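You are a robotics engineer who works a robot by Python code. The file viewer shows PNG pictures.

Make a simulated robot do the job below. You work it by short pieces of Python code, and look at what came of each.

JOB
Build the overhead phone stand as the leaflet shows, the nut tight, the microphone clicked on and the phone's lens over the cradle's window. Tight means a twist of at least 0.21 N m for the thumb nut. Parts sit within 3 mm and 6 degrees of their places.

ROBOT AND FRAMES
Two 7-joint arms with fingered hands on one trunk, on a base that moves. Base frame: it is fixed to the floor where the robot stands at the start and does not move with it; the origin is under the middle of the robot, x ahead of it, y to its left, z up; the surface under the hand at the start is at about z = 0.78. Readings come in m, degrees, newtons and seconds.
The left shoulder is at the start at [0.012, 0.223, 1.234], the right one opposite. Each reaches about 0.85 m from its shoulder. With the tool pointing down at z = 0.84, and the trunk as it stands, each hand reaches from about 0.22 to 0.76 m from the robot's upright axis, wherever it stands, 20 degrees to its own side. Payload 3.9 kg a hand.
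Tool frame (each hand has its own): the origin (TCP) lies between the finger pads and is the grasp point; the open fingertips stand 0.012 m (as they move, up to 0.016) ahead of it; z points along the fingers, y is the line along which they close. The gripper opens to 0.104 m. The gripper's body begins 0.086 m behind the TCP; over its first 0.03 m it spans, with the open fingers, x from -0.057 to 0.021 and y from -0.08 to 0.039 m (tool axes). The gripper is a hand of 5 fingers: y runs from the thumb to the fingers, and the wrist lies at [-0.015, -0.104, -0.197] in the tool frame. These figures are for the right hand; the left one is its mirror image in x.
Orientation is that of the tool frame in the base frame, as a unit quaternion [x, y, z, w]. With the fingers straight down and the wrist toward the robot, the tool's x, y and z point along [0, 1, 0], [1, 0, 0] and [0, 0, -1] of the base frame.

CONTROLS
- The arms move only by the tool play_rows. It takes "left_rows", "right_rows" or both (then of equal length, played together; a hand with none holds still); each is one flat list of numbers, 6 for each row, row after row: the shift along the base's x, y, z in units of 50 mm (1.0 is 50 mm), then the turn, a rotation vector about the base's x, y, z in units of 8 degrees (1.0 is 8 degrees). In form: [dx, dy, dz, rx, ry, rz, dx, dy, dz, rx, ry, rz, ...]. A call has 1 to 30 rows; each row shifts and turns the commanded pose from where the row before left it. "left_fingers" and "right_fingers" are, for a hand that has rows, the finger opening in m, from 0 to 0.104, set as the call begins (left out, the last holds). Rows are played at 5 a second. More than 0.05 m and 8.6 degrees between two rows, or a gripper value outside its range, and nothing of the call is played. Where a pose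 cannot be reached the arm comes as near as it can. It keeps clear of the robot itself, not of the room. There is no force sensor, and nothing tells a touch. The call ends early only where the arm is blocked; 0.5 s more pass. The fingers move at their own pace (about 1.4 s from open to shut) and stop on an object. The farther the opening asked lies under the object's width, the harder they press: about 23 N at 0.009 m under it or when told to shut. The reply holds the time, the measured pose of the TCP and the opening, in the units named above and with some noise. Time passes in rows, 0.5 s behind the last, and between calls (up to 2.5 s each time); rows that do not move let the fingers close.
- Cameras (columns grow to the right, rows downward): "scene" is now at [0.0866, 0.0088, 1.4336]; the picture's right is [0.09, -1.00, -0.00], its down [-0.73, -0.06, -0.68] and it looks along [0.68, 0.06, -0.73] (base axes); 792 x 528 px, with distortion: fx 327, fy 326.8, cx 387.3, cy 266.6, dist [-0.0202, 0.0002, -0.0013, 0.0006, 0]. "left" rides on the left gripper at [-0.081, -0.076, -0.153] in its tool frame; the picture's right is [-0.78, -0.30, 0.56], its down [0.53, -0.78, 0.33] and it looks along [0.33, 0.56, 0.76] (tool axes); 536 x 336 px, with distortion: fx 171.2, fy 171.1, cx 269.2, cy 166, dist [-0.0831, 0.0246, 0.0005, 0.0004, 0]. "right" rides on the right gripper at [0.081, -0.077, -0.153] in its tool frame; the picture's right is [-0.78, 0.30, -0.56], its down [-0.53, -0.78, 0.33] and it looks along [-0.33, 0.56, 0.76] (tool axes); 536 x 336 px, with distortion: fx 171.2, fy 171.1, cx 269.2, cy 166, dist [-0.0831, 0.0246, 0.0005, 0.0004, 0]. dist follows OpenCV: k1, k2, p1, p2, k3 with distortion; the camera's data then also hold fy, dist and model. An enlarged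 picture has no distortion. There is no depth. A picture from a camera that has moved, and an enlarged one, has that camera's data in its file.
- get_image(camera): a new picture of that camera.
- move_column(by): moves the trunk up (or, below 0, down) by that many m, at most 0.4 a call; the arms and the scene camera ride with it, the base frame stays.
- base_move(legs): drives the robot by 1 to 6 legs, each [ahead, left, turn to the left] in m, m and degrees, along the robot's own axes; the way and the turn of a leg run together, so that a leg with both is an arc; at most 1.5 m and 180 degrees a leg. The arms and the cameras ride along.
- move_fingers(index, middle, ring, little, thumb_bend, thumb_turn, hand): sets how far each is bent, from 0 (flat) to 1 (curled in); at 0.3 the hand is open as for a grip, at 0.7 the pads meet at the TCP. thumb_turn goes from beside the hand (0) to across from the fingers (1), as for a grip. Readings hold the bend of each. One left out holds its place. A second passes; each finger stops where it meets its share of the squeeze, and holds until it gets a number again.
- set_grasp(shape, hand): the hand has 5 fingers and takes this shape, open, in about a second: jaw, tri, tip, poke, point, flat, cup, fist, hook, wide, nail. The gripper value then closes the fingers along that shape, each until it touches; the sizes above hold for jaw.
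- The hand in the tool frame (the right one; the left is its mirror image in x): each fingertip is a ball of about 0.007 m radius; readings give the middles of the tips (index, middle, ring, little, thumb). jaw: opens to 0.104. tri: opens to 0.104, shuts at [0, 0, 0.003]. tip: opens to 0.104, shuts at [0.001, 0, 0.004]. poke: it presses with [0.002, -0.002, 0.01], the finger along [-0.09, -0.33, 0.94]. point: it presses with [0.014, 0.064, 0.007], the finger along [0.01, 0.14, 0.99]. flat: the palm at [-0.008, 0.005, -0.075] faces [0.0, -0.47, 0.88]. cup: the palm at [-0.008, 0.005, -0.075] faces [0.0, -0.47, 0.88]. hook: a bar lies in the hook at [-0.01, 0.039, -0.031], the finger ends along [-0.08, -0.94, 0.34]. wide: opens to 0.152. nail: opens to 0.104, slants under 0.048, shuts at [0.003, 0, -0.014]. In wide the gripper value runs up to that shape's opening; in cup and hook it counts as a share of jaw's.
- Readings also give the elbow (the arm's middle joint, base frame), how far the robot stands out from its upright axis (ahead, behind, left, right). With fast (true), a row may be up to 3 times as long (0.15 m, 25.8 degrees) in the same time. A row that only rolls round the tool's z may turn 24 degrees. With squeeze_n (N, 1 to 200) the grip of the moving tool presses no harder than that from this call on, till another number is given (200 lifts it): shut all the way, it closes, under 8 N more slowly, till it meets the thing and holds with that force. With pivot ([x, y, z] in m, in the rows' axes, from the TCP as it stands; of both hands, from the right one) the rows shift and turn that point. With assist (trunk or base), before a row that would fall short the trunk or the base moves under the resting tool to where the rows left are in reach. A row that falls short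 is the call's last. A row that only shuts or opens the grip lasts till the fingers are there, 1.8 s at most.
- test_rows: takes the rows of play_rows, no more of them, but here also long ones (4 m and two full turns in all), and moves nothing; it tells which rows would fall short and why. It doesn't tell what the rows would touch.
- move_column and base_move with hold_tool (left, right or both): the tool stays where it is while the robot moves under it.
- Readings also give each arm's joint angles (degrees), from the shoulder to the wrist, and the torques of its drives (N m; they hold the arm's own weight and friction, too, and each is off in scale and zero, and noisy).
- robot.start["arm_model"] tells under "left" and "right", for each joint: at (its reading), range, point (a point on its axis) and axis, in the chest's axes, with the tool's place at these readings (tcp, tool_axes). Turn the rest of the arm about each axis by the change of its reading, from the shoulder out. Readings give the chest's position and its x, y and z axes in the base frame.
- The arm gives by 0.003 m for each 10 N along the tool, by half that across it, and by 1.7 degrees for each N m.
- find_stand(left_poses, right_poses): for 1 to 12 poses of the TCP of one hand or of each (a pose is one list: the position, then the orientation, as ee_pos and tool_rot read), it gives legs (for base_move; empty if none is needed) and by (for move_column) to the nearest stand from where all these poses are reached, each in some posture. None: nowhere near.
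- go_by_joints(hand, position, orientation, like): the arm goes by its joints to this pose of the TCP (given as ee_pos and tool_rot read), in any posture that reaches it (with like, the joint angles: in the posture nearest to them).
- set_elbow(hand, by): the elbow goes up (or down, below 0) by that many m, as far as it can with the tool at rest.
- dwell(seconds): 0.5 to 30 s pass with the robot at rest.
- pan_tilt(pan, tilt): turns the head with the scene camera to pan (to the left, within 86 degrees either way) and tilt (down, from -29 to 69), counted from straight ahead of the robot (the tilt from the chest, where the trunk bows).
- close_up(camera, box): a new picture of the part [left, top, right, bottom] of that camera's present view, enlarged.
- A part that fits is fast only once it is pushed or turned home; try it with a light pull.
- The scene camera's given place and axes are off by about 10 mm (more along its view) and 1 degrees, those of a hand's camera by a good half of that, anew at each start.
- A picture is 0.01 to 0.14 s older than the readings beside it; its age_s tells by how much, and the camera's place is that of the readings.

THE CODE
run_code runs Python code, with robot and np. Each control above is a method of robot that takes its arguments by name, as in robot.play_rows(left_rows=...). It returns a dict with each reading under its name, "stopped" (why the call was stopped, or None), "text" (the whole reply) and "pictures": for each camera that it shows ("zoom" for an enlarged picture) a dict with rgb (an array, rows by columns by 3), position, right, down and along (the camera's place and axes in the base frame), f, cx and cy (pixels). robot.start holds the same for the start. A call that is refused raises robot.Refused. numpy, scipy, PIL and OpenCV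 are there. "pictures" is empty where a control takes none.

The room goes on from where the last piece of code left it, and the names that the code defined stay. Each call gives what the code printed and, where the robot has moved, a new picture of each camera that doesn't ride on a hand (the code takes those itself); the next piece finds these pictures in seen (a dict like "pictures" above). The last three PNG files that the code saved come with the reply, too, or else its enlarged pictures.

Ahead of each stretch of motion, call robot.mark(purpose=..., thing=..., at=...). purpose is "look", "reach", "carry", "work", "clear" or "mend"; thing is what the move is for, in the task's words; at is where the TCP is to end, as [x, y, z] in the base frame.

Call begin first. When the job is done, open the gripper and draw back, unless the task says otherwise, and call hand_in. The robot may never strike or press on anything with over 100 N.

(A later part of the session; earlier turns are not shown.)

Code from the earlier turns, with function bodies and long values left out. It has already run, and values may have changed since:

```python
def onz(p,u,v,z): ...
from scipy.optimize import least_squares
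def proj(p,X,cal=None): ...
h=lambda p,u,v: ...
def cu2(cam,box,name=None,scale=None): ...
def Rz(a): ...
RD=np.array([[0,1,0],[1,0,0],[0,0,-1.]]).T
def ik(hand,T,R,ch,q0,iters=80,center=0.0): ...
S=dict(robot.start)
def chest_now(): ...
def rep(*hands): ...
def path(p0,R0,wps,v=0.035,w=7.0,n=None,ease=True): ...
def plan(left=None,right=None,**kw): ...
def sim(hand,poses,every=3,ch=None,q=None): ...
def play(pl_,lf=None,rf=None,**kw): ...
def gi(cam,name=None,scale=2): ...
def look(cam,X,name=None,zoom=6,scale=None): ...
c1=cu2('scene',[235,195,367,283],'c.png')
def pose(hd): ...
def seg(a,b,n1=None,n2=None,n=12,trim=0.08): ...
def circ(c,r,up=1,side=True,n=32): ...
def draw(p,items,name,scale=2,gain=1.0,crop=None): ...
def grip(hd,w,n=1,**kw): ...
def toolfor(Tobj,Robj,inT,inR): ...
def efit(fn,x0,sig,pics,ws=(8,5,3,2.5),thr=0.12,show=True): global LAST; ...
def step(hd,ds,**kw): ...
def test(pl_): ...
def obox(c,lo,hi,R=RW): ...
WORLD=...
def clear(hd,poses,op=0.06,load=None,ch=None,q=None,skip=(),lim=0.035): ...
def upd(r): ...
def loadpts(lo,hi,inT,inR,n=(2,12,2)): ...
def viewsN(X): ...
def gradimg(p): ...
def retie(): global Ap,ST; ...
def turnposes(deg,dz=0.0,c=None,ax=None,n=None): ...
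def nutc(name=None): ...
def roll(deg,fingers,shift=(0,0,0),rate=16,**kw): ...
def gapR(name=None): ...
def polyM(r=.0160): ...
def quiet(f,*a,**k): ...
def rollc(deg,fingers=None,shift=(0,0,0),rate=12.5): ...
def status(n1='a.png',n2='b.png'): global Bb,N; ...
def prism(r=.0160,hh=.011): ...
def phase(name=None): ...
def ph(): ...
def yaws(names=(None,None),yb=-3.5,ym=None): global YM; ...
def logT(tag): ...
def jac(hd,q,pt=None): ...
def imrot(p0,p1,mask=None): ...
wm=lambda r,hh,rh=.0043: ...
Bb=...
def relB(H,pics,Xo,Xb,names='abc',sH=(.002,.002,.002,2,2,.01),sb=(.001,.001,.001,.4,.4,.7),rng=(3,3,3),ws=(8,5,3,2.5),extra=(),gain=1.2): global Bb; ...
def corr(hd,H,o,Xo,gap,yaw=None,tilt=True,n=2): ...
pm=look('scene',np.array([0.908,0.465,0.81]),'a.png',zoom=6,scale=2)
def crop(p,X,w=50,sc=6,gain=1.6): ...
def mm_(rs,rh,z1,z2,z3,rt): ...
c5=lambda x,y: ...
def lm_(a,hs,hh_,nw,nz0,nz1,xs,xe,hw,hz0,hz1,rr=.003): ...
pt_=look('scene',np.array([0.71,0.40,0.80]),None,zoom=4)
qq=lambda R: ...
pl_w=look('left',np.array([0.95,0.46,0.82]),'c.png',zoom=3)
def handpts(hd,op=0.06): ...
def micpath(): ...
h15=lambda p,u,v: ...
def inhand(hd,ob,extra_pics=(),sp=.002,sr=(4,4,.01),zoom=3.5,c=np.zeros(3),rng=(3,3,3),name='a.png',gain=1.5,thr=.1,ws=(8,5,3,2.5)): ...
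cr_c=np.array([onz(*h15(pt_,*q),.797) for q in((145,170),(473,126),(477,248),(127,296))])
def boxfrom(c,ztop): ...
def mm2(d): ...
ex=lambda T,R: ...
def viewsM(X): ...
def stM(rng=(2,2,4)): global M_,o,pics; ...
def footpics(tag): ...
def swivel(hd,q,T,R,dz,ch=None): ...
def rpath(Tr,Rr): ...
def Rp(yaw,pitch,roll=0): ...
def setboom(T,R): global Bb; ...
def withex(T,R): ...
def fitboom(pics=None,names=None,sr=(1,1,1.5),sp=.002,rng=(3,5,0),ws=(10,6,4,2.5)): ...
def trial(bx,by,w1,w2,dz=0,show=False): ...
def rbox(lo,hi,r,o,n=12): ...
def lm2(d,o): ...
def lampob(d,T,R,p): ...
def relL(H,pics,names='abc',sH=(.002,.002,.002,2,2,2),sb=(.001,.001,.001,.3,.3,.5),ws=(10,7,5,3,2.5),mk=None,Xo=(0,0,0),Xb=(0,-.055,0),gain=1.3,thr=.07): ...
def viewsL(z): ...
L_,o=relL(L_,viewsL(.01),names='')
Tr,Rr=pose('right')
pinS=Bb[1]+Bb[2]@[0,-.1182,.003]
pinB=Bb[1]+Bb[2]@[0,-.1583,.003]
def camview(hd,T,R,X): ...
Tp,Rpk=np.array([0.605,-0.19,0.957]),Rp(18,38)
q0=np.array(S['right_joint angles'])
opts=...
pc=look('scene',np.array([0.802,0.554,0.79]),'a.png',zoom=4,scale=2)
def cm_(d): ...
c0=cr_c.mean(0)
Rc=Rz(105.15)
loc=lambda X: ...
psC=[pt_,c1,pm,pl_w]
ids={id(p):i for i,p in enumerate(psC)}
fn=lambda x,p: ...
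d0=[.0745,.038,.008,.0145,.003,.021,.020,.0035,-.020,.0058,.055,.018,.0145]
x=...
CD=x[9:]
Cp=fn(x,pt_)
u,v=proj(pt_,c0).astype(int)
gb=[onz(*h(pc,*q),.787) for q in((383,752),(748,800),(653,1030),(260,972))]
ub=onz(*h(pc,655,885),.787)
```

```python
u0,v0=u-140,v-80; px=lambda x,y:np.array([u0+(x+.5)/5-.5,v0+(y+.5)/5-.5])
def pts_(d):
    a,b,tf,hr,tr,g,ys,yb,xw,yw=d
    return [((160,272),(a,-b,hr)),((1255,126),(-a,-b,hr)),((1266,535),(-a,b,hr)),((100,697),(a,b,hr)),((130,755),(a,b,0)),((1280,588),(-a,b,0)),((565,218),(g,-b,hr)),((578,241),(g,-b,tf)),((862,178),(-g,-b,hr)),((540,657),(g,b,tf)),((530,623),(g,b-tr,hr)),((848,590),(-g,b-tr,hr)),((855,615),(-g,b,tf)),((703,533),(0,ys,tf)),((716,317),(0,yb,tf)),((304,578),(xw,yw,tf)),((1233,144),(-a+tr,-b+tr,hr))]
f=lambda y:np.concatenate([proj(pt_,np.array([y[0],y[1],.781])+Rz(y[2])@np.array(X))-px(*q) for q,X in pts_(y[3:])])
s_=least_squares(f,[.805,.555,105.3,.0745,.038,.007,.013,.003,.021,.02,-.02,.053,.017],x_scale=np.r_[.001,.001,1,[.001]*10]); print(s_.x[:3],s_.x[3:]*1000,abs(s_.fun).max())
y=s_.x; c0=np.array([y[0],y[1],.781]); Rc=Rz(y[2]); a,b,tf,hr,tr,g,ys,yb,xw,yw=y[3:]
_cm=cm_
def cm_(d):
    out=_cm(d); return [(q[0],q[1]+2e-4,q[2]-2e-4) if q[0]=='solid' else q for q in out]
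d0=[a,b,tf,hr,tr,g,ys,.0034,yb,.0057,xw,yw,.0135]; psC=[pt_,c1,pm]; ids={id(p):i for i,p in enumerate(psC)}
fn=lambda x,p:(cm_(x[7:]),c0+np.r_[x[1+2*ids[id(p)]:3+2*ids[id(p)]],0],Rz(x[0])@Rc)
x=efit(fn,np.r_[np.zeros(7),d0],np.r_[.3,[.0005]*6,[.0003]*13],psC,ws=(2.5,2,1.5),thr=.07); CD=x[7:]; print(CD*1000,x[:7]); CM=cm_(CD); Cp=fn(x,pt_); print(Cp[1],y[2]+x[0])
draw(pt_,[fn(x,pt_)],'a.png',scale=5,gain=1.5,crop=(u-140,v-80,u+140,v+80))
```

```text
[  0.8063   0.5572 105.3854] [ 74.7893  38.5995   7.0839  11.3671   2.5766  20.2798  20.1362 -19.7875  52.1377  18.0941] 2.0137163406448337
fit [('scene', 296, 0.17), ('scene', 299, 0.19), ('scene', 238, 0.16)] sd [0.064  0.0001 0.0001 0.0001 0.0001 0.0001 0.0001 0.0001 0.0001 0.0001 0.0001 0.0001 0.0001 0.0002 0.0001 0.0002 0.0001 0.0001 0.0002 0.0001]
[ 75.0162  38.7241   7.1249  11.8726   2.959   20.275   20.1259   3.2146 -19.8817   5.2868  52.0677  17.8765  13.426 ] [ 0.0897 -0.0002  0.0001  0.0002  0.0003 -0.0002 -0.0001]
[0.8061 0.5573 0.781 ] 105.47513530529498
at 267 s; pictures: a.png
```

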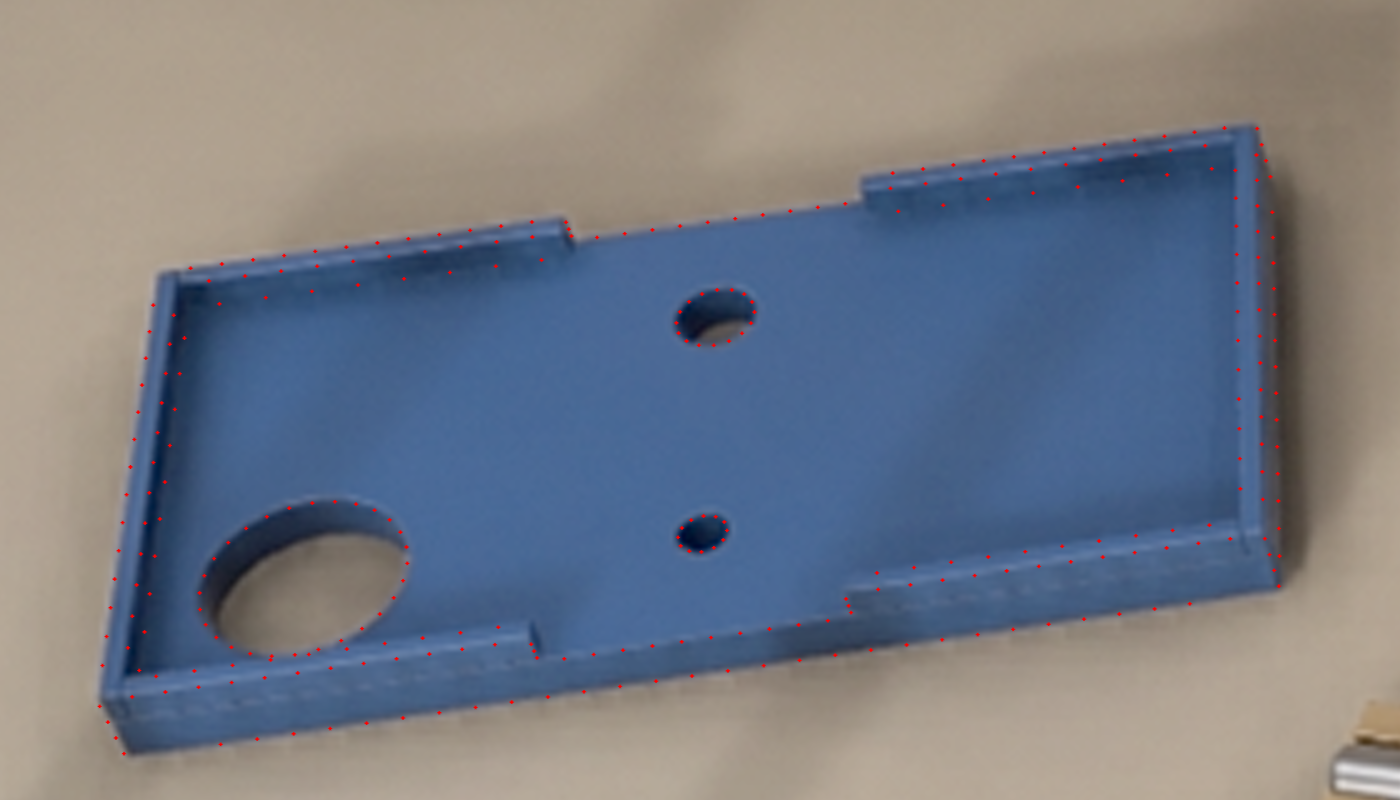

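```python
WORLD['cradle']=obox(Cp[1],[-.075,-.0387,0],[.075,.0387,.012],Cp[2]); WORLD['green']=obox([0.662,0.598,0],[-.02,-.052,.78],[.02,.052,.862])
yC=np.degrees(np.arctan2(Cp[2][1,0],Cp[2][0,0])); RgC=Rz(yC-90)@RD
for gx in (.031,-.031):
    gC=np.array([gx,0,.0075]); TgC=Cp[1]+Cp[2]@gC+[0,0,.004]+RgC[:,1]*.001; ioC=(RgC.T@(Cp[1]-TgC),RgC.T@Cp[2])
    Tl,Rl=pose('left'); w_=[(np.array([0.66,0.43,0.95]),Rp(-25,6)),(TgC+[-.03,-.03,.045],Rp(8,2)),(TgC+[0,0,.022],RgC)]
    P_=path(Tl,Rl,w_,v=.033); q=clear('left',P_+[(TgC,RgC)],op=.096,lim=.035)
    seat=Bb[1]+Bb[2]@[0,-.13825,0]; TwC,RwC=toolfor(seat+Bb[2][:,2]*.02,Bb[2],*ioC); LCi=loadpts([-.075,-.0387,0],[.075,.0387,.012],*ioC,n=(7,4,2))
    w2=[(TgC+[-.005,-.003,.025],RgC),(np.array([0.735,0.49,0.875]),Rp(5,0)),(np.array([0.63,0.33,1.02]),Rp(-35,0)),(np.array([0.585,0.19,1.135]),Rp(-70,0)),(np.array([0.585,0.03,1.14]),Rp(-88,0)),(TwC+[0,.01,.03],RwC),(TwC,RwC)]
    P2=path(TgC,RgC,w2,v=.033); q=clear('left',P2[1:],op=.075,load=LCi,lim=.03,q=q,skip=('cradle',)); print(TwC)
```

```text
Traceback (most recent call last):
  File "code180", line 5, in <module>
    Tl,Rl=pose('left'); w_=[(np.array([0.66,0.43,0.95]),Rp(-25,6)),(TgC+[-.03,-.03,.045],Rp(8,2)),(TgC+[0,0,.022],RgC)]
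          ~~~~^^^^^^^^
  File "code28", line 11, in pose
    def pose(hd): return cur(hd)
                         ~~~^^^^
  File "code28", line 10, in cur
    return toolof(gi(hd))
  File "code27", line 14, in toolof
    t,Rm=MO[p['cam']]; R=orth(Rc(p))@Rm.T; return p['position']-R@t,R
                              ~~^^^
TypeError: 'numpy.ndarray' object is not callable
at 267 s; pictures: none, as the robot has not moved
```

```python
import linecache,re,ast,builtins
srcs={}
for i in range(0,200):
    L=linecache.getlines('code%d'%i)
    if L: srcs[i]=''.join(L)
print(len(srcs))
for i,s in srcs.items():
    for ln in s.split('\n'):
        if re.match(r'\s*(def Rc\b|Rc\s*=)',ln): print(i,ln[:200])
# names once defined as functions that are no longer callable
defs={}
for i,s in srcs.items():
    try: t=ast.parse(s)
    except Exception: continue
    for n in t.body:
        if isinstance(n,ast.FunctionDef): defs[n.name]=i
        elif isinstance(n,ast.Assign) and isinstance(n.value,ast.Lambda) and isinstance(n.targets[0],ast.Name): defs[n.targets[0].id]=i
print({k:v for k,v in defs.items() if k in globals() and not callable(globals()[k])})
```

```text
182
5 def Rc(p): return np.array([p['right'],p['down'],p['along']],float).T
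{'Rc': 5, 'd': 26}
at 267 s; pictures: none, as the robot has not moved
```

```python
def Rc(p): return np.array([p['right'],p['down'],p['along']],float).T
for gx in (.031,-.031):
    gC=np.array([gx,0,.0075]); TgC=Cp[1]+Cp[2]@gC+[0,0,.004]+RgC[:,1]*.001; ioC=(RgC.T@(Cp[1]-TgC),RgC.T@Cp[2])
    Tl,Rl=pose('left'); w_=[(np.array([0.66,0.43,0.95]),Rp(-25,6)),(TgC+[-.03,-.03,.045],Rp(8,2)),(TgC+[0,0,.022],RgC)]
    P_=path(Tl,Rl,w_,v=.033); q=clear('left',P_+[(TgC,RgC)],op=.096,lim=.035)
    seat=Bb[1]+Bb[2]@[0,-.13825,0]; TwC,RwC=toolfor(seat+Bb[2][:,2]*.02,Bb[2],*ioC); LCi=loadpts([-.075,-.0387,0],[.075,.0387,.012],*ioC,n=(7,4,2))
    w2=[(TgC+[-.005,-.003,.025],RgC),(np.array([0.735,0.49,0.875]),Rp(5,0)),(np.array([0.63,0.33,1.02]),Rp(-35,0)),(np.array([0.585,0.19,1.135]),Rp(-70,0)),(np.array([0.585,0.03,1.14]),Rp(-88,0)),(TwC+[0,.01,.03],RwC),(TwC,RwC)]
    P2=path(TgC,RgC,w2,v=.033); q=clear('left',P2[1:],op=.075,load=LCi,lim=.03,q=q,skip=('cradle',)); print(TwC)
```

```text
left 17 rows; end q [  71.   41. -103.   65.   46.  -38.   71.] elbow [0.45 0.67 1.14] ikerr 0.0 | {'green/thumbtip': (0.01, 11), 'green/thumb': (0.018, 12), 'cradle/tip': (0.009, 16), 'table/tip': (-0.002, 16), 'table/thumbtip': (-0.001, 16), 'cradle/dip': (0.015, 16), 'cradle/thumbtip': (0.007, 16), 'table/dip': (0.012, 16), 'table/curl': (0.031, 16), 'table/pip': (0.027, 16), 'table/thumb': (0.028, 16), 'cradle/curl': (0.02, 16), 'cradle/pip': (0.023, 16), 'cradle/thumb': (0.02, 16), 'cradle/pipM': (0.034, 16)}
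left 28 rows; end q [ 91. -21. -84.  47. 101. -58. -25.] elbow [0.51 0.34 1.28] ikerr 0.0534 | {'tray/load': (0.01, 0), 'green/load': (0.019, 3), 'micon/tip': (0.029, 18), 'micon/load': (0.03, 18), 'lampon/thumbtip': (0.02, 27), 'lampon/load': (0.023, 27), 'boom/tip': (0.021, 27), 'boom/thumbtip': (0.025, 27), 'boom/load': (0.02, 27)}
[ 0.6076 -0.0786  1.073 ]
left 16 rows; end q [  70.   33. -102.   63.   44.  -43.   74.] elbow [0.47 0.64 1.13] ikerr 0.0 | {'tray/thumbtip': (0.026, 11), 'cradle/tip': (0.009, 15), 'table/tip': (-0.002, 15), 'table/thumbtip': (-0.001, 15), 'cradle/dip': (0.015, 15), 'cradle/thumbtip': (0.007, 15), 'table/dip': (0.012, 15), 'table/curl': (0.031, 15), 'table/pip': (0.027, 15), 'table/thumb': (0.028, 15), 'cradle/curl': (0.02, 15), 'cradle/pip': (0.023, 15), 'cradle/thumb': (0.02, 15), 'cradle/pipM': (0.034, 15)}
left 27 rows; end q [ 92. -21. -85.  60.  98. -57. -15.] elbow [0.51 0.34 1.28] ikerr 0.0144 | {'tray/load': (0.011, 0), 'green/load': (0.011, 2), 'micon/tip': (0.028, 17), 'micon/load': (0.03, 17), 'lampon/thumbtip': (0.012, 26), 'lampon/load': (0.023, 26), 'boom/tip': (0.021, 26), 'boom/thumbtip': (0.025, 26), 'boom/load': (0.02, 26)}
[ 0.5459 -0.0727  1.0729]
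at 267 s; pictures: none, as the robot has not moved
```

```python
gC=np.array([.031,0,.0075]); TgC=Cp[1]+Cp[2]@gC+[0,0,.004]+RgC[:,1]*.001; ioC=(RgC.T@(Cp[1]-TgC),RgC.T@Cp[2])
TwC,RwC=toolfor(seat+Bb[2][:,2]*.02,Bb[2],*ioC); LCi=loadpts([-.075,-.0387,0],[.075,.0387,.012],*ioC,n=(7,4,2))
def carryC(T0,R0): return [(T0+[-.003,-.002,.034],R0),(np.array([0.745,0.50,0.89]),Rp(5,0)),(np.array([0.63,0.33,1.03]),Rp(-35,0)),(np.array([0.585,0.19,1.135]),Rp(-70,0)),(np.array([0.59,0.04,1.135]),Rp(-88,0)),(TwC+[0,.012,.022],RwC),(TwC,RwC)]
chn=chest_now(); b0=np.array(S['robot x, y, heading'])
for bx,by,hd in((.215,.185,0),(.215,.165,0),(.20,.19,-8),(.19,.15,0)):
    Rr_=Rz(hd-b0[2]); ch=(np.array([bx,by,0])+Rr_@(chn[0]-[b0[0],b0[1],0]),Rr_@chn[1]); print(bx,by,hd)
    q=np.array(S['left_joint angles'])
    Tl,Rl=pose('left'); Tm0=np.array([0.66,0.50,0.96]); 
    for T,R in path(Tl,Rl,[(Tm0,Rp(-25,6))]): q,e,pts=ik('left',T,R,chn,q)
    Tm1=np.array([bx,by,0])+Rr_@(Tm0-[b0[0],b0[1],0])
    q=clear('left',path(Tm1,Rr_@Rp(-25,6),[(TgC+[-.02,-.04,.045],Rp(8,2)),(TgC+[0,0,.022],RgC),(TgC,RgC)]),op=.096,lim=.025,ch=ch,q=q,skip=('table','cradle'))
    q=clear('left',path(TgC,RgC,carryC(TgC,RgC),v=.033)[1:],op=.075,load=LCi,lim=.02,q=q,ch=ch,skip=('cradle',))
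    q,e,pts=ik('left',np.array([.833,.334,.793]),Rz(-5)@RD,ch,[70,20,-95,50,60,-40,40]); print('  phone',q.round(0),round(e,4))
```

```text
0.215 0.185 0
left 10 rows; end q [  73.   47. -108.   64.   52.  -31.   64.] elbow [0.45 0.63 1.16] ikerr 0.0001 | {}
left 27 rows; end q [ 95. -13. -90.  63. 109. -56. -24.] elbow [0.54 0.32 1.26] ikerr 0.0002 | {}
  phone [ 69.  24. -98.  61.  46. -39.  57.] 0.0002
0.215 0.165 0
left 10 rows; end q [  73.   48. -110.   62.   56.  -28.   60.] elbow [0.45 0.62 1.16] ikerr 0.0001 | {}
left 27 rows; end q [ 96.  -9. -91.  68. 109. -55. -23.] elbow [0.54 0.32 1.26] ikerr 0.0002 | {}
  phone [ 68.  26. -98.  61.  47. -38.  55.] 0.0002
0.2 0.19 -8
left 11 rows; end q [  72.   57. -109.   69.   48.  -31.   71.] elbow [0.46 0.64 1.17] ikerr 0.0001 | {}
left 27 rows; end q [ 95.  -4. -90.  67. 106. -55. -20.] elbow [0.56 0.32 1.26] ikerr 0.0002 | {}
  phone [ 68.  33. -98.  66.  44. -40.  63.] 0.0
0.19 0.15 0
left 11 rows; end q [  73.   43. -110.   50.   70.  -25.   46.] elbow [0.44 0.58 1.15] ikerr 0.0002 | {}
left 27 rows; end q [ 96.  -8. -92.  65. 114. -55. -29.] elbow [0.52 0.31 1.27] ikerr 0.0002 | {}
  phone [ 68.  23. -96.  52.  55. -35.  44.] 0.0
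at 267 s; pictures: none, as the robot has not moved
```

```python
Tr,Rr=pose('right'); Tl,Rl=pose('left'); Tp,Rpk=np.array([0.61,-0.198,0.958]),Rp(16,38)
wR=[(Tr+[0,0,.032],Rr),(np.array([0.55,-0.005,1.096]),Rp(62,24)),(np.array([0.565,-0.08,1.10]),Rp(32,39)),(np.array([0.58,-0.19,1.065]),Rp(12,38)),(Tp,Rpk)]
pl_=plan(right=wR,left=[(np.array([0.66,0.50,0.965]),Rp(-25,6))],v=.03); clear('right',pl_['right'][1:],op=.056,lim=.04,skip=('stud','sq')); clear('left',pl_['left'],op=.096,lim=.04)
if test(pl_):
    play(pl_,lf=0.096); rep('left','right'); print(camview('right',*pose('right'),[pinS,pinB]))
    fitboom(names=['a.png']); _=gi('right','b.png')
```

```text
right 19 rows; end q [-13.  29.  39. 107.  84. -53. -49.] elbow [ 0.16 -0.14  0.96] ikerr 0.0 | {'boom/tip': (0.039, 0), 'micon/dip': (0.04, 0), 'micon/pip': (0.037, 0), 'lampon/tip': (0.019, 0), 'lampon/dip': (0.035, 0), 'lampon/thumbtip': (0.017, 0), 'doorframe/elbow': (0.023, 3), 'boom/thumbtip': (0.027, 10)}
left 20 rows; end q [  93.   68. -110.  117.   56.  -37.   41.] elbow [0.35 0.77 1.24] ikerr 0.0002 | {}
in reach
left [0.658  0.5025 0.9636] y [ 0.897 -0.428  0.109] z [ 0.1   -0.043 -0.994] open 0.0963 q [93.0, 69.2, -109.6, 117.4, 55.4, -36.9, 40.0] elb [0.3426, 0.7775, 1.2339]
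right [ 0.6102 -0.1986  0.9574] y [0.76  0.21  0.615] z [ 0.592  0.168 -0.788] open 0.0558 q [-11.6, 27.2, 40.3, 107.0, 82.9, -55.8, -48.9] elb [0.1663, -0.1315, 0.95]
t 272.5 stopped None base [0.1994, 0.2532, -0.2] out [0.53, 0.337, 0.595, 0.582]
(array([ 0.439, -0.163,  1.031]), [[-0.49, -0.91], [-0.24, -0.71]])
coarse [-0.9 -0.1  0. ]
boom [0.5888 0.0624 1.039 ] yaw -5.54 up [0.0007 0.0184 0.9998] [('scene', 512, 0.36)]
at 273 s; pictures: scene, a.png, b.png
```

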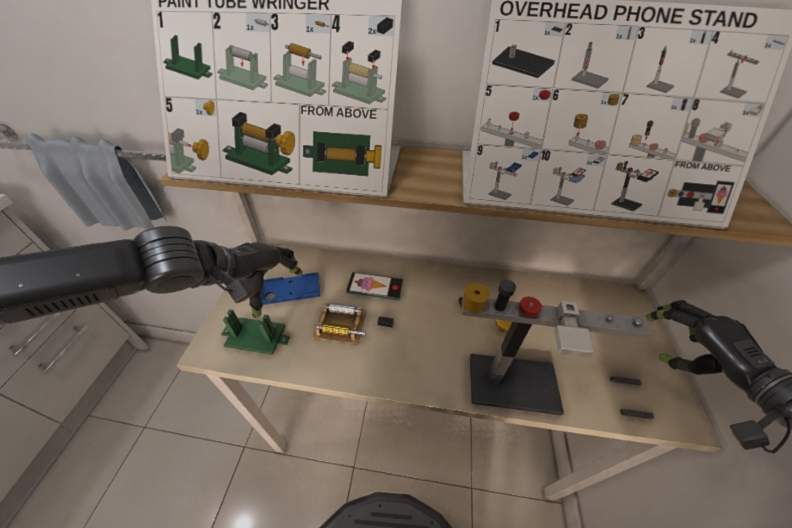

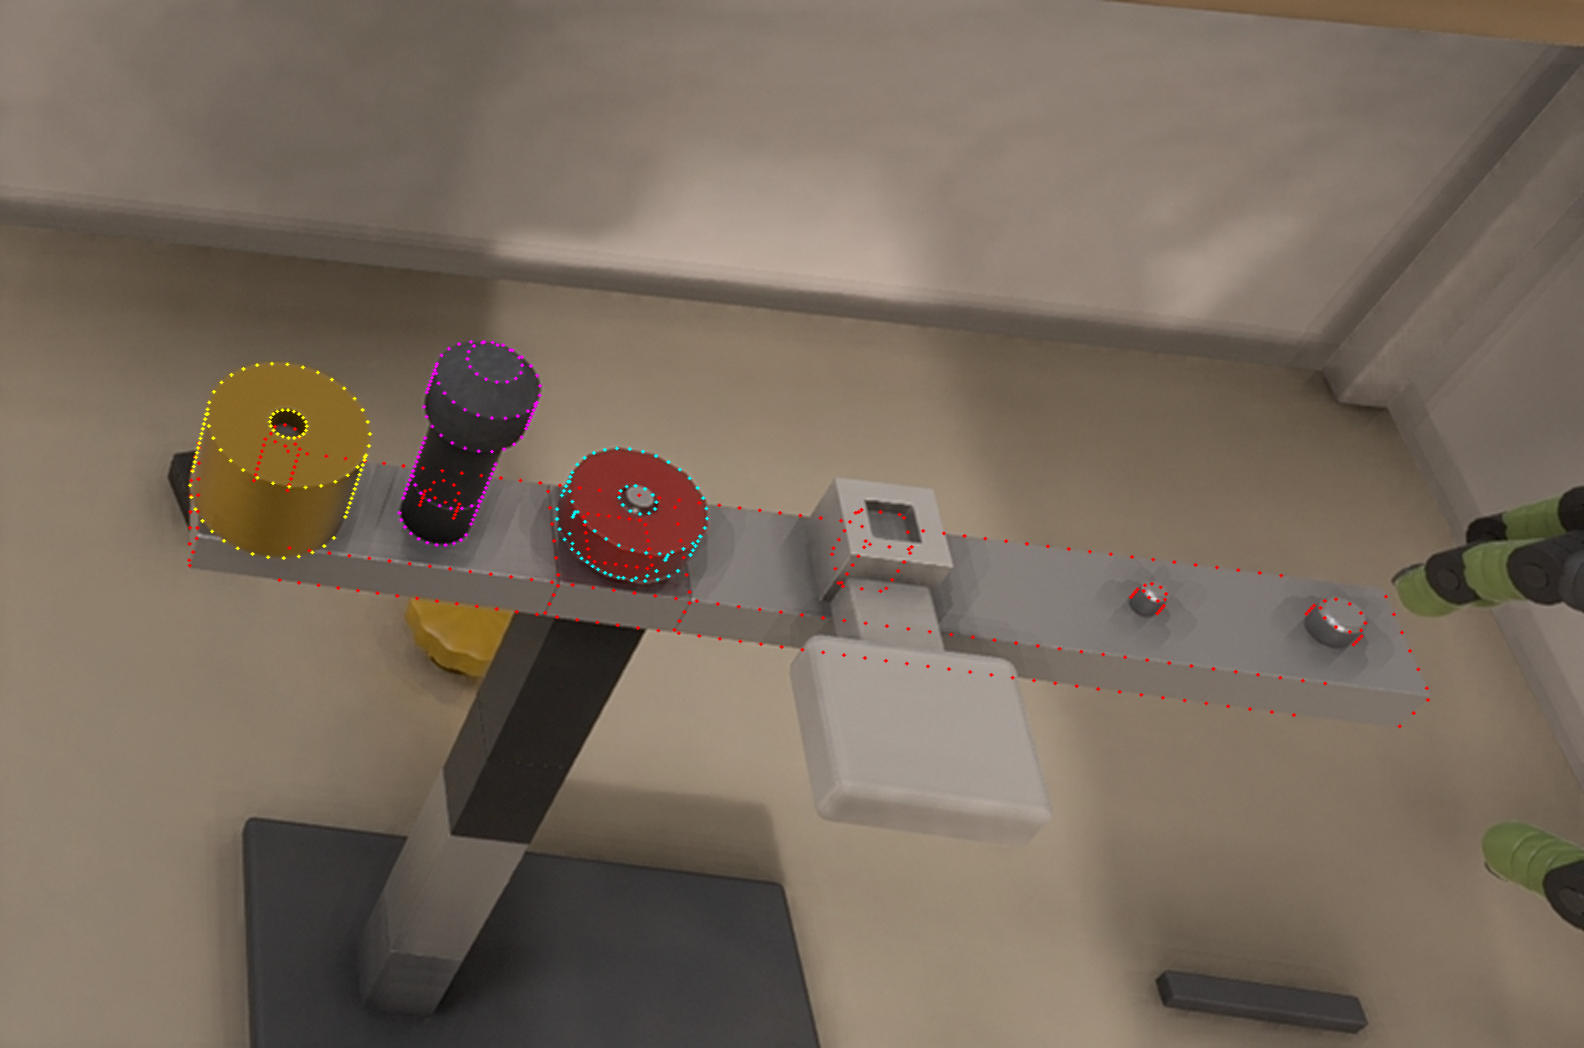

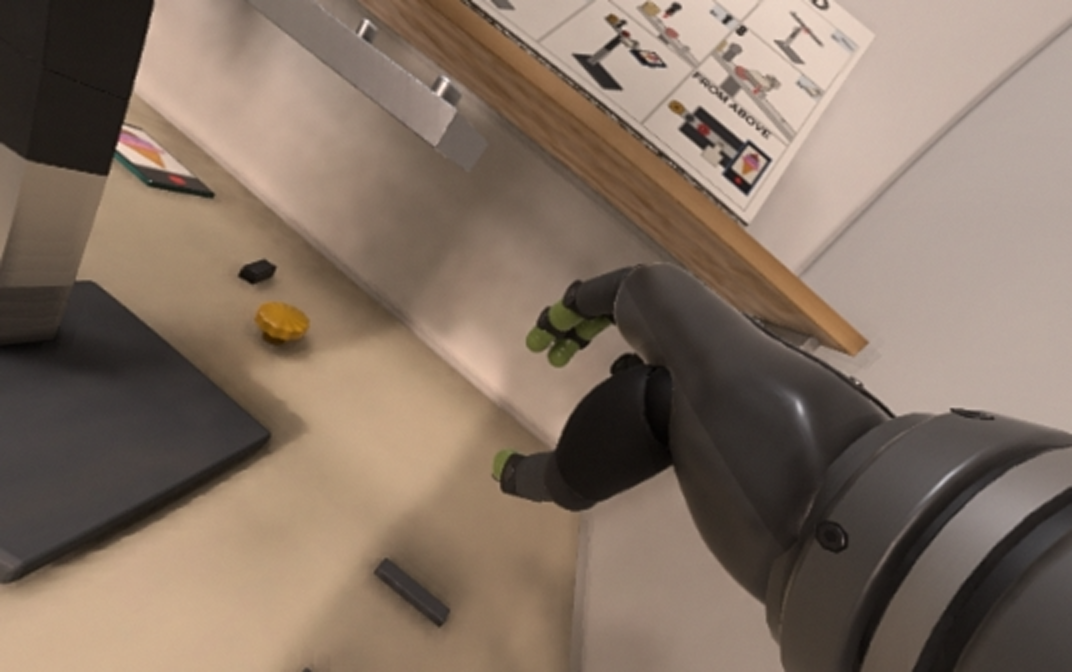

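```python
rep(); p0=gi('scene','a.png',scale=2); pl0=gi('left','b.png'); pr0=gi('right','c.png'); print(WORLD.keys())
```

```text
left [0.658  0.5025 0.9636] y [ 0.897 -0.428  0.109] z [ 0.1   -0.043 -0.994] open 0.0963 q [93.0, 69.2, -109.6, 117.4, 55.4, -36.9, 40.0] elb [0.3426, 0.7775, 1.2339]
right [ 0.6102 -0.1986  0.9574] y [0.76  0.21  0.615] z [ 0.592  0.168 -0.788] open 0.0558 q [-11.6, 27.2, 40.3, 107.0, 82.9, -55.8, -48.9] elb [0.1663, -0.1315, 0.95]
t 272.5 stopped None base [0.1994, 0.2532, -0.2] out [0.53, 0.337, 0.595, 0.582]
dict_keys(['post', 'shelf', 'leaflets', 'back', 'wall', 'doorframe', 'table', 'knob', 'stud', 'boom', 'sq', 'pinW', 'pinM', 'block', 'weight', 'bars', 'tray', 'green', 'phone', 'cradle', 'micon', 'pillar', 'baseplate', 'lampon'])
at 273 s; pictures: a.png, b.png, c.png
```

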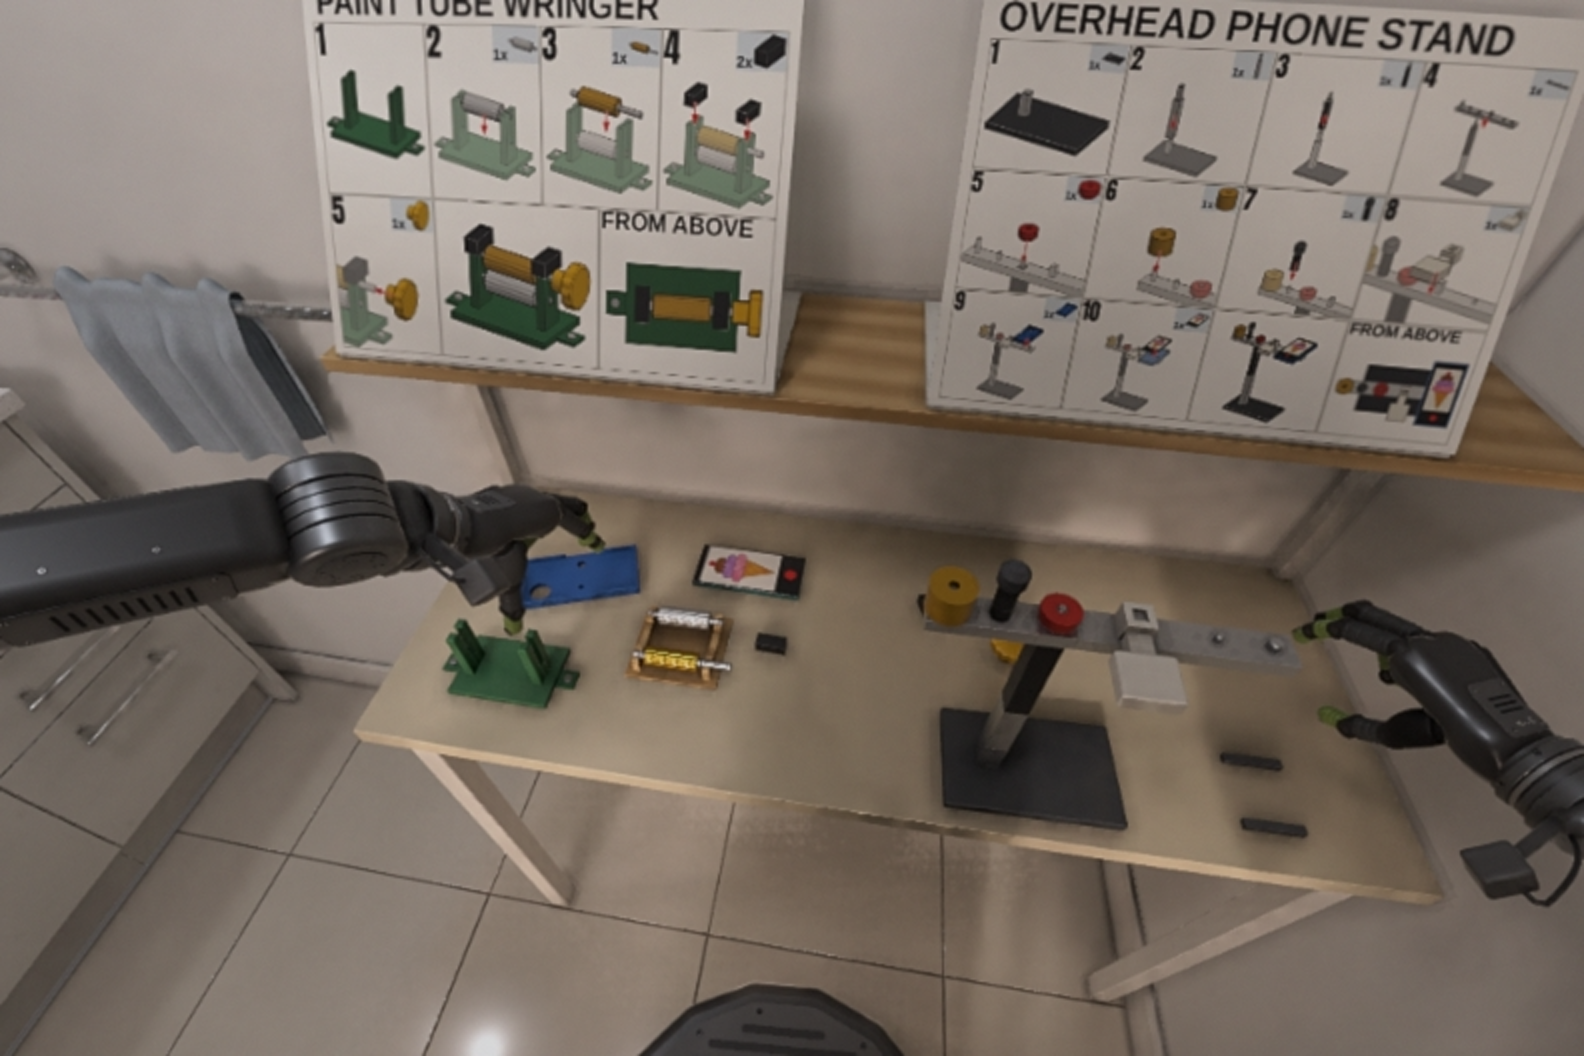

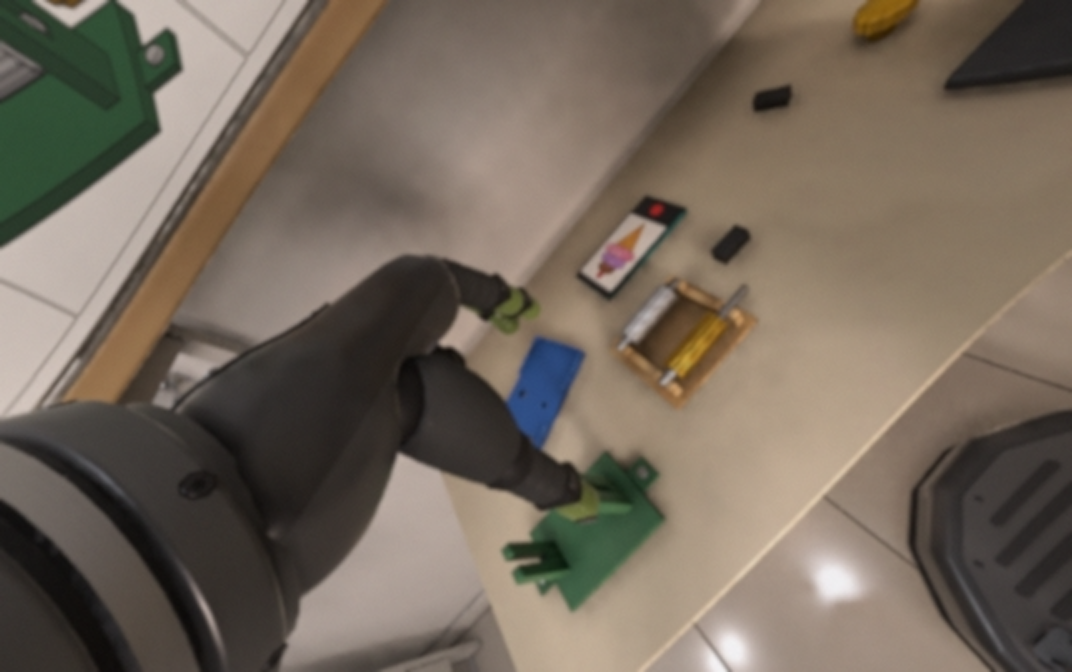

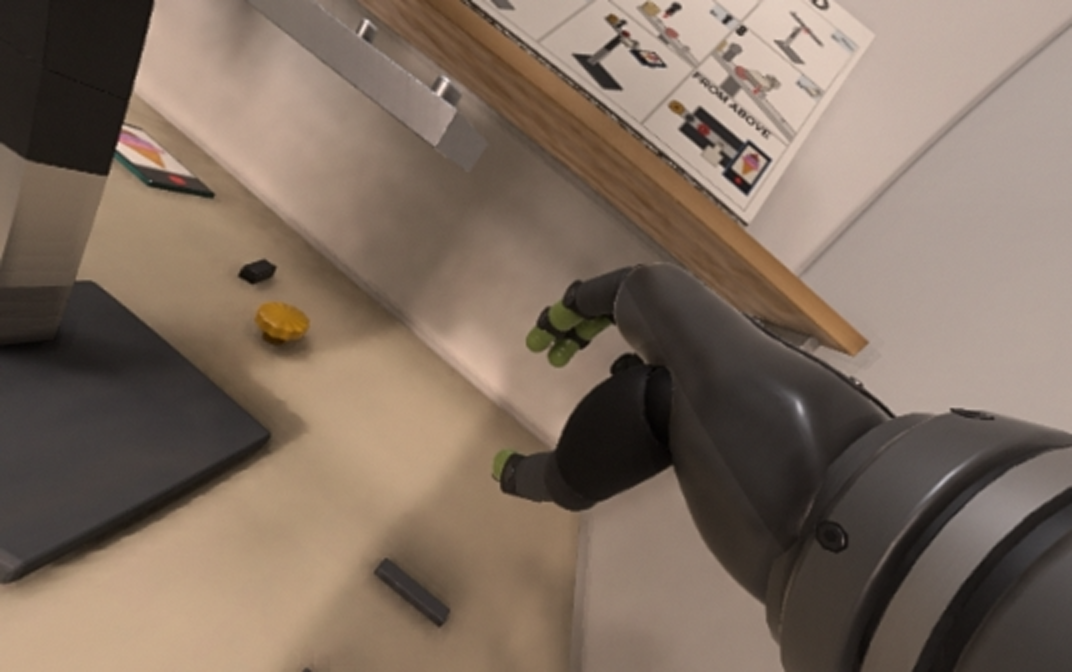

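```python
a=cu2('scene',[465,135,615,235],'a.png'); b=cu2('scene',[595,140,745,240],'b.png',scale=1); c=cu2('right',[270,0,420,110],'c.png',scale=2)
```

```text
at 273 s; pictures: a.png, b.png, c.png
```

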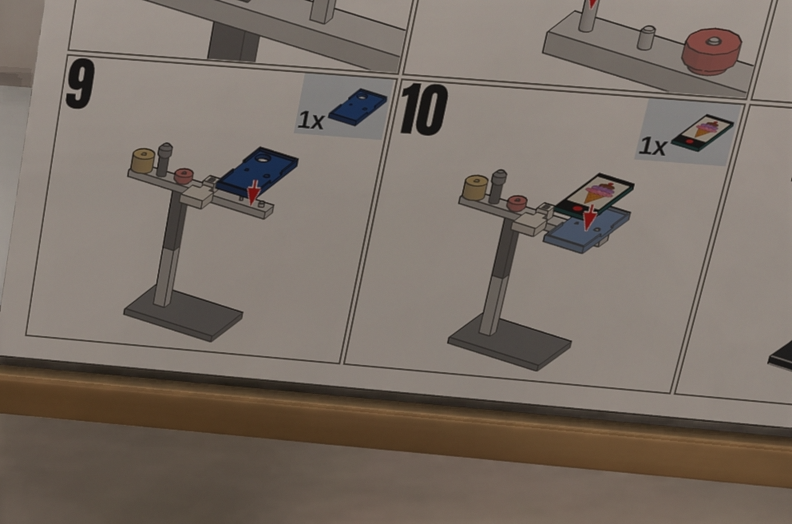

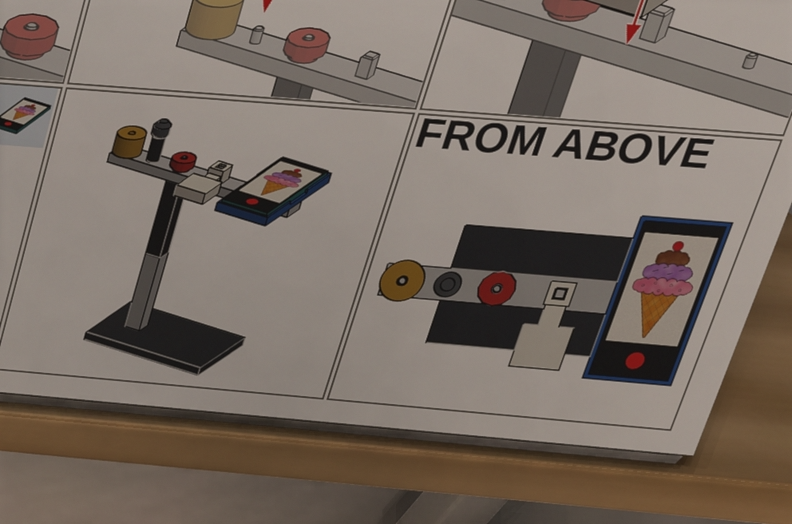

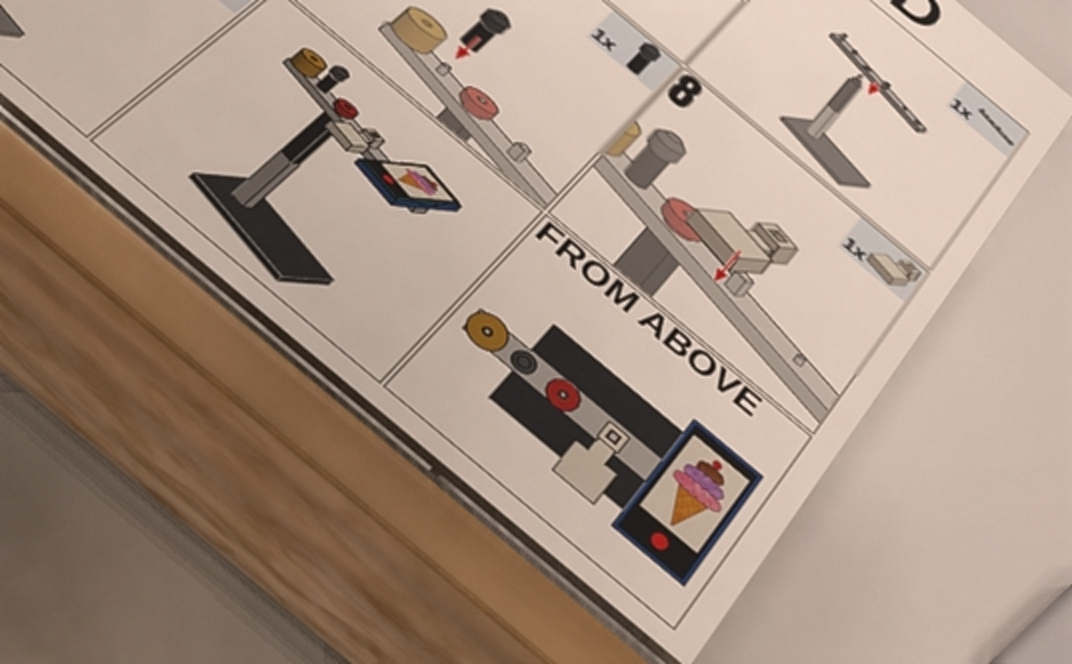

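```python
for k in ('wall','doorframe','pillar','shelf','table','back'): print(k,WORLD[k][0],np.degrees(np.arctan2(WORLD[k][1][1,0],WORLD[k][1][0,0])).round(1),WORLD[k][2],WORLD[k][3])
ch0=chest_now(); print(ch0)
ch1=(ch0[0]+np.array([0.016,-0.08,0]),)+tuple(ch0[1:])
q=clear('right',[pose('right')]*4,op=.056,ch=ch1,lim=.06)
Tl,Rl=pose('left'); clear('left',[(Tl+np.array([0.016,-0.08,0]),Rl)],op=.096,ch=ch1,lim=.06)
```

```text
wall [ 0.68  -0.397  0.   ] -4.4 [-2.  -0.1  0. ] [1. 0. 2.]
doorframe [ 0.68  -0.397  0.   ] -4.4 [-0.6 -0.1  0. ] [-0.36  0.02  2.  ]
pillar [ 0.885 -0.385  0.   ] -4.4 [-0.02 -0.03  0.78] [0.02 0.02 1.1 ]
shelf [ 0.7015 -0.383   0.    ] -4.4 [0.    0.    1.102] [0.21  1.15  1.122]
table [0.932 0.008 0.   ] -4.4 [-0.415 -0.4    0.76 ] [0.     0.78   0.7825]
back [0.932 0.008 0.   ] -4.4 [ 0. -1.  0.] [0.1 1.  2. ]
(array([0.1701, 0.2525, 1.2347]), array([[ 1.    , -0.0006,  0.0079],
       [ 0.0006,  1.    , -0.0001],
       [-0.0079,  0.0001,  1.    ]]))
right 4 rows; end q [-16.  20.  34. 121.  71. -52. -40.] elbow [ 0.15 -0.17  0.94] ikerr 0.0 | {'wall/wrist': (0.049, 3), 'doorframe/forearm': (0.06, 3)}
left 1 rows; end q [  93.   69. -110.  117.   56.  -36.   40.] elbow [0.36 0.69 1.23] ikerr 0.0 | {}
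at 273 s; pictures: none, as the robot has not moved
```

```python
robot.mark(purpose='reach',thing='cradle',at=[float(v) for v in TgC])
r=upd(robot.base_move(legs=[[0.016,-0.08,0]],hold_tool='right')); rep()
```

```text
left [0.6752 0.4211 0.9641] y [ 0.896 -0.429  0.109] z [ 0.1   -0.044 -0.994] open 0.0963 q [93.0, 69.2, -109.6, 117.4, 55.4, -37.0, 40.0] elb [0.363, 0.6967, 1.2313]
right [ 0.6088 -0.2023  0.9589] y [0.76  0.209 0.616] z [ 0.593  0.166 -0.788] open 0.0558 q [-16.5, 19.7, 35.2, 121.4, 71.7, -52.1, -39.9] elb [0.1535, -0.1716, 0.9414]
t 274.7 stopped None base [0.2131, 0.1735, -0.2] out [0.53, 0.337, 0.594, 0.502]
at 275 s; pictures: scene
```

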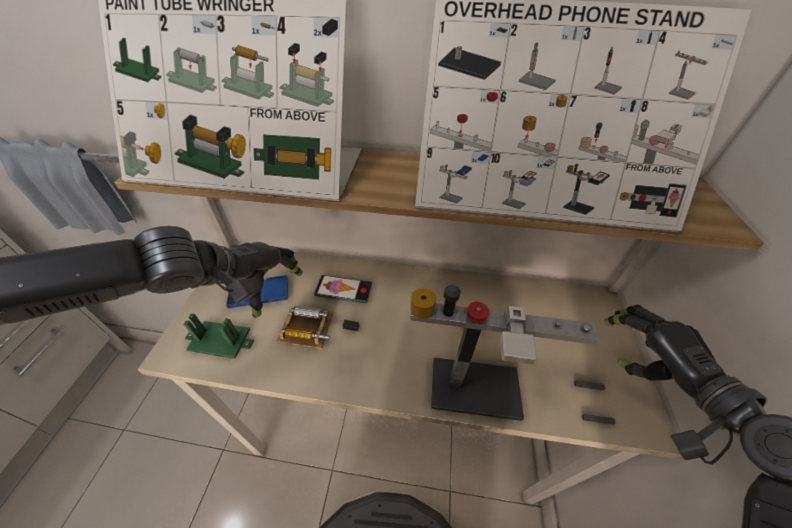

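```python
fitboom(names=['c.png'])
pcl=look('left',Cp[1],None,zoom=4); pcs=look('scene',Cp[1],None,zoom=6)
for p_,nm in((pcl,'a.png'),(pcs,'b.png')):
    x=efit(lambda x,p:[(CM,Cp[1]+[x[0],x[1],0],Rz(x[2])@Cp[2])],np.zeros(3),[.004,.004,1.],[p_],ws=(14,8,5,3),thr=.08)
    print(p_['cam'],x); draw(p_,[(CM,Cp[1]+[x[0],x[1],0],Rz(x[2])@Cp[2])],nm,scale=2 if p_['cam']!='scene' else 1,gain=1.3)
```

```text
coarse [-0.2 -0.1  0. ]
boom [0.5889 0.0625 1.0388] yaw -5.56 up [0.0008 0.019  0.9998] [('scene', 508, 0.29)]
fit [('left', 212, 0.41)] sd [0.0001 0.0001 0.1429]
left [ 0.0011  0.0005 -0.0274]
fit [('scene', 232, 0.31)] sd [0.0001 0.0001 0.0971]
scene [-0.0002 -0.0001  0.0069]
at 275 s; pictures: c.png, a.png, b.png
```

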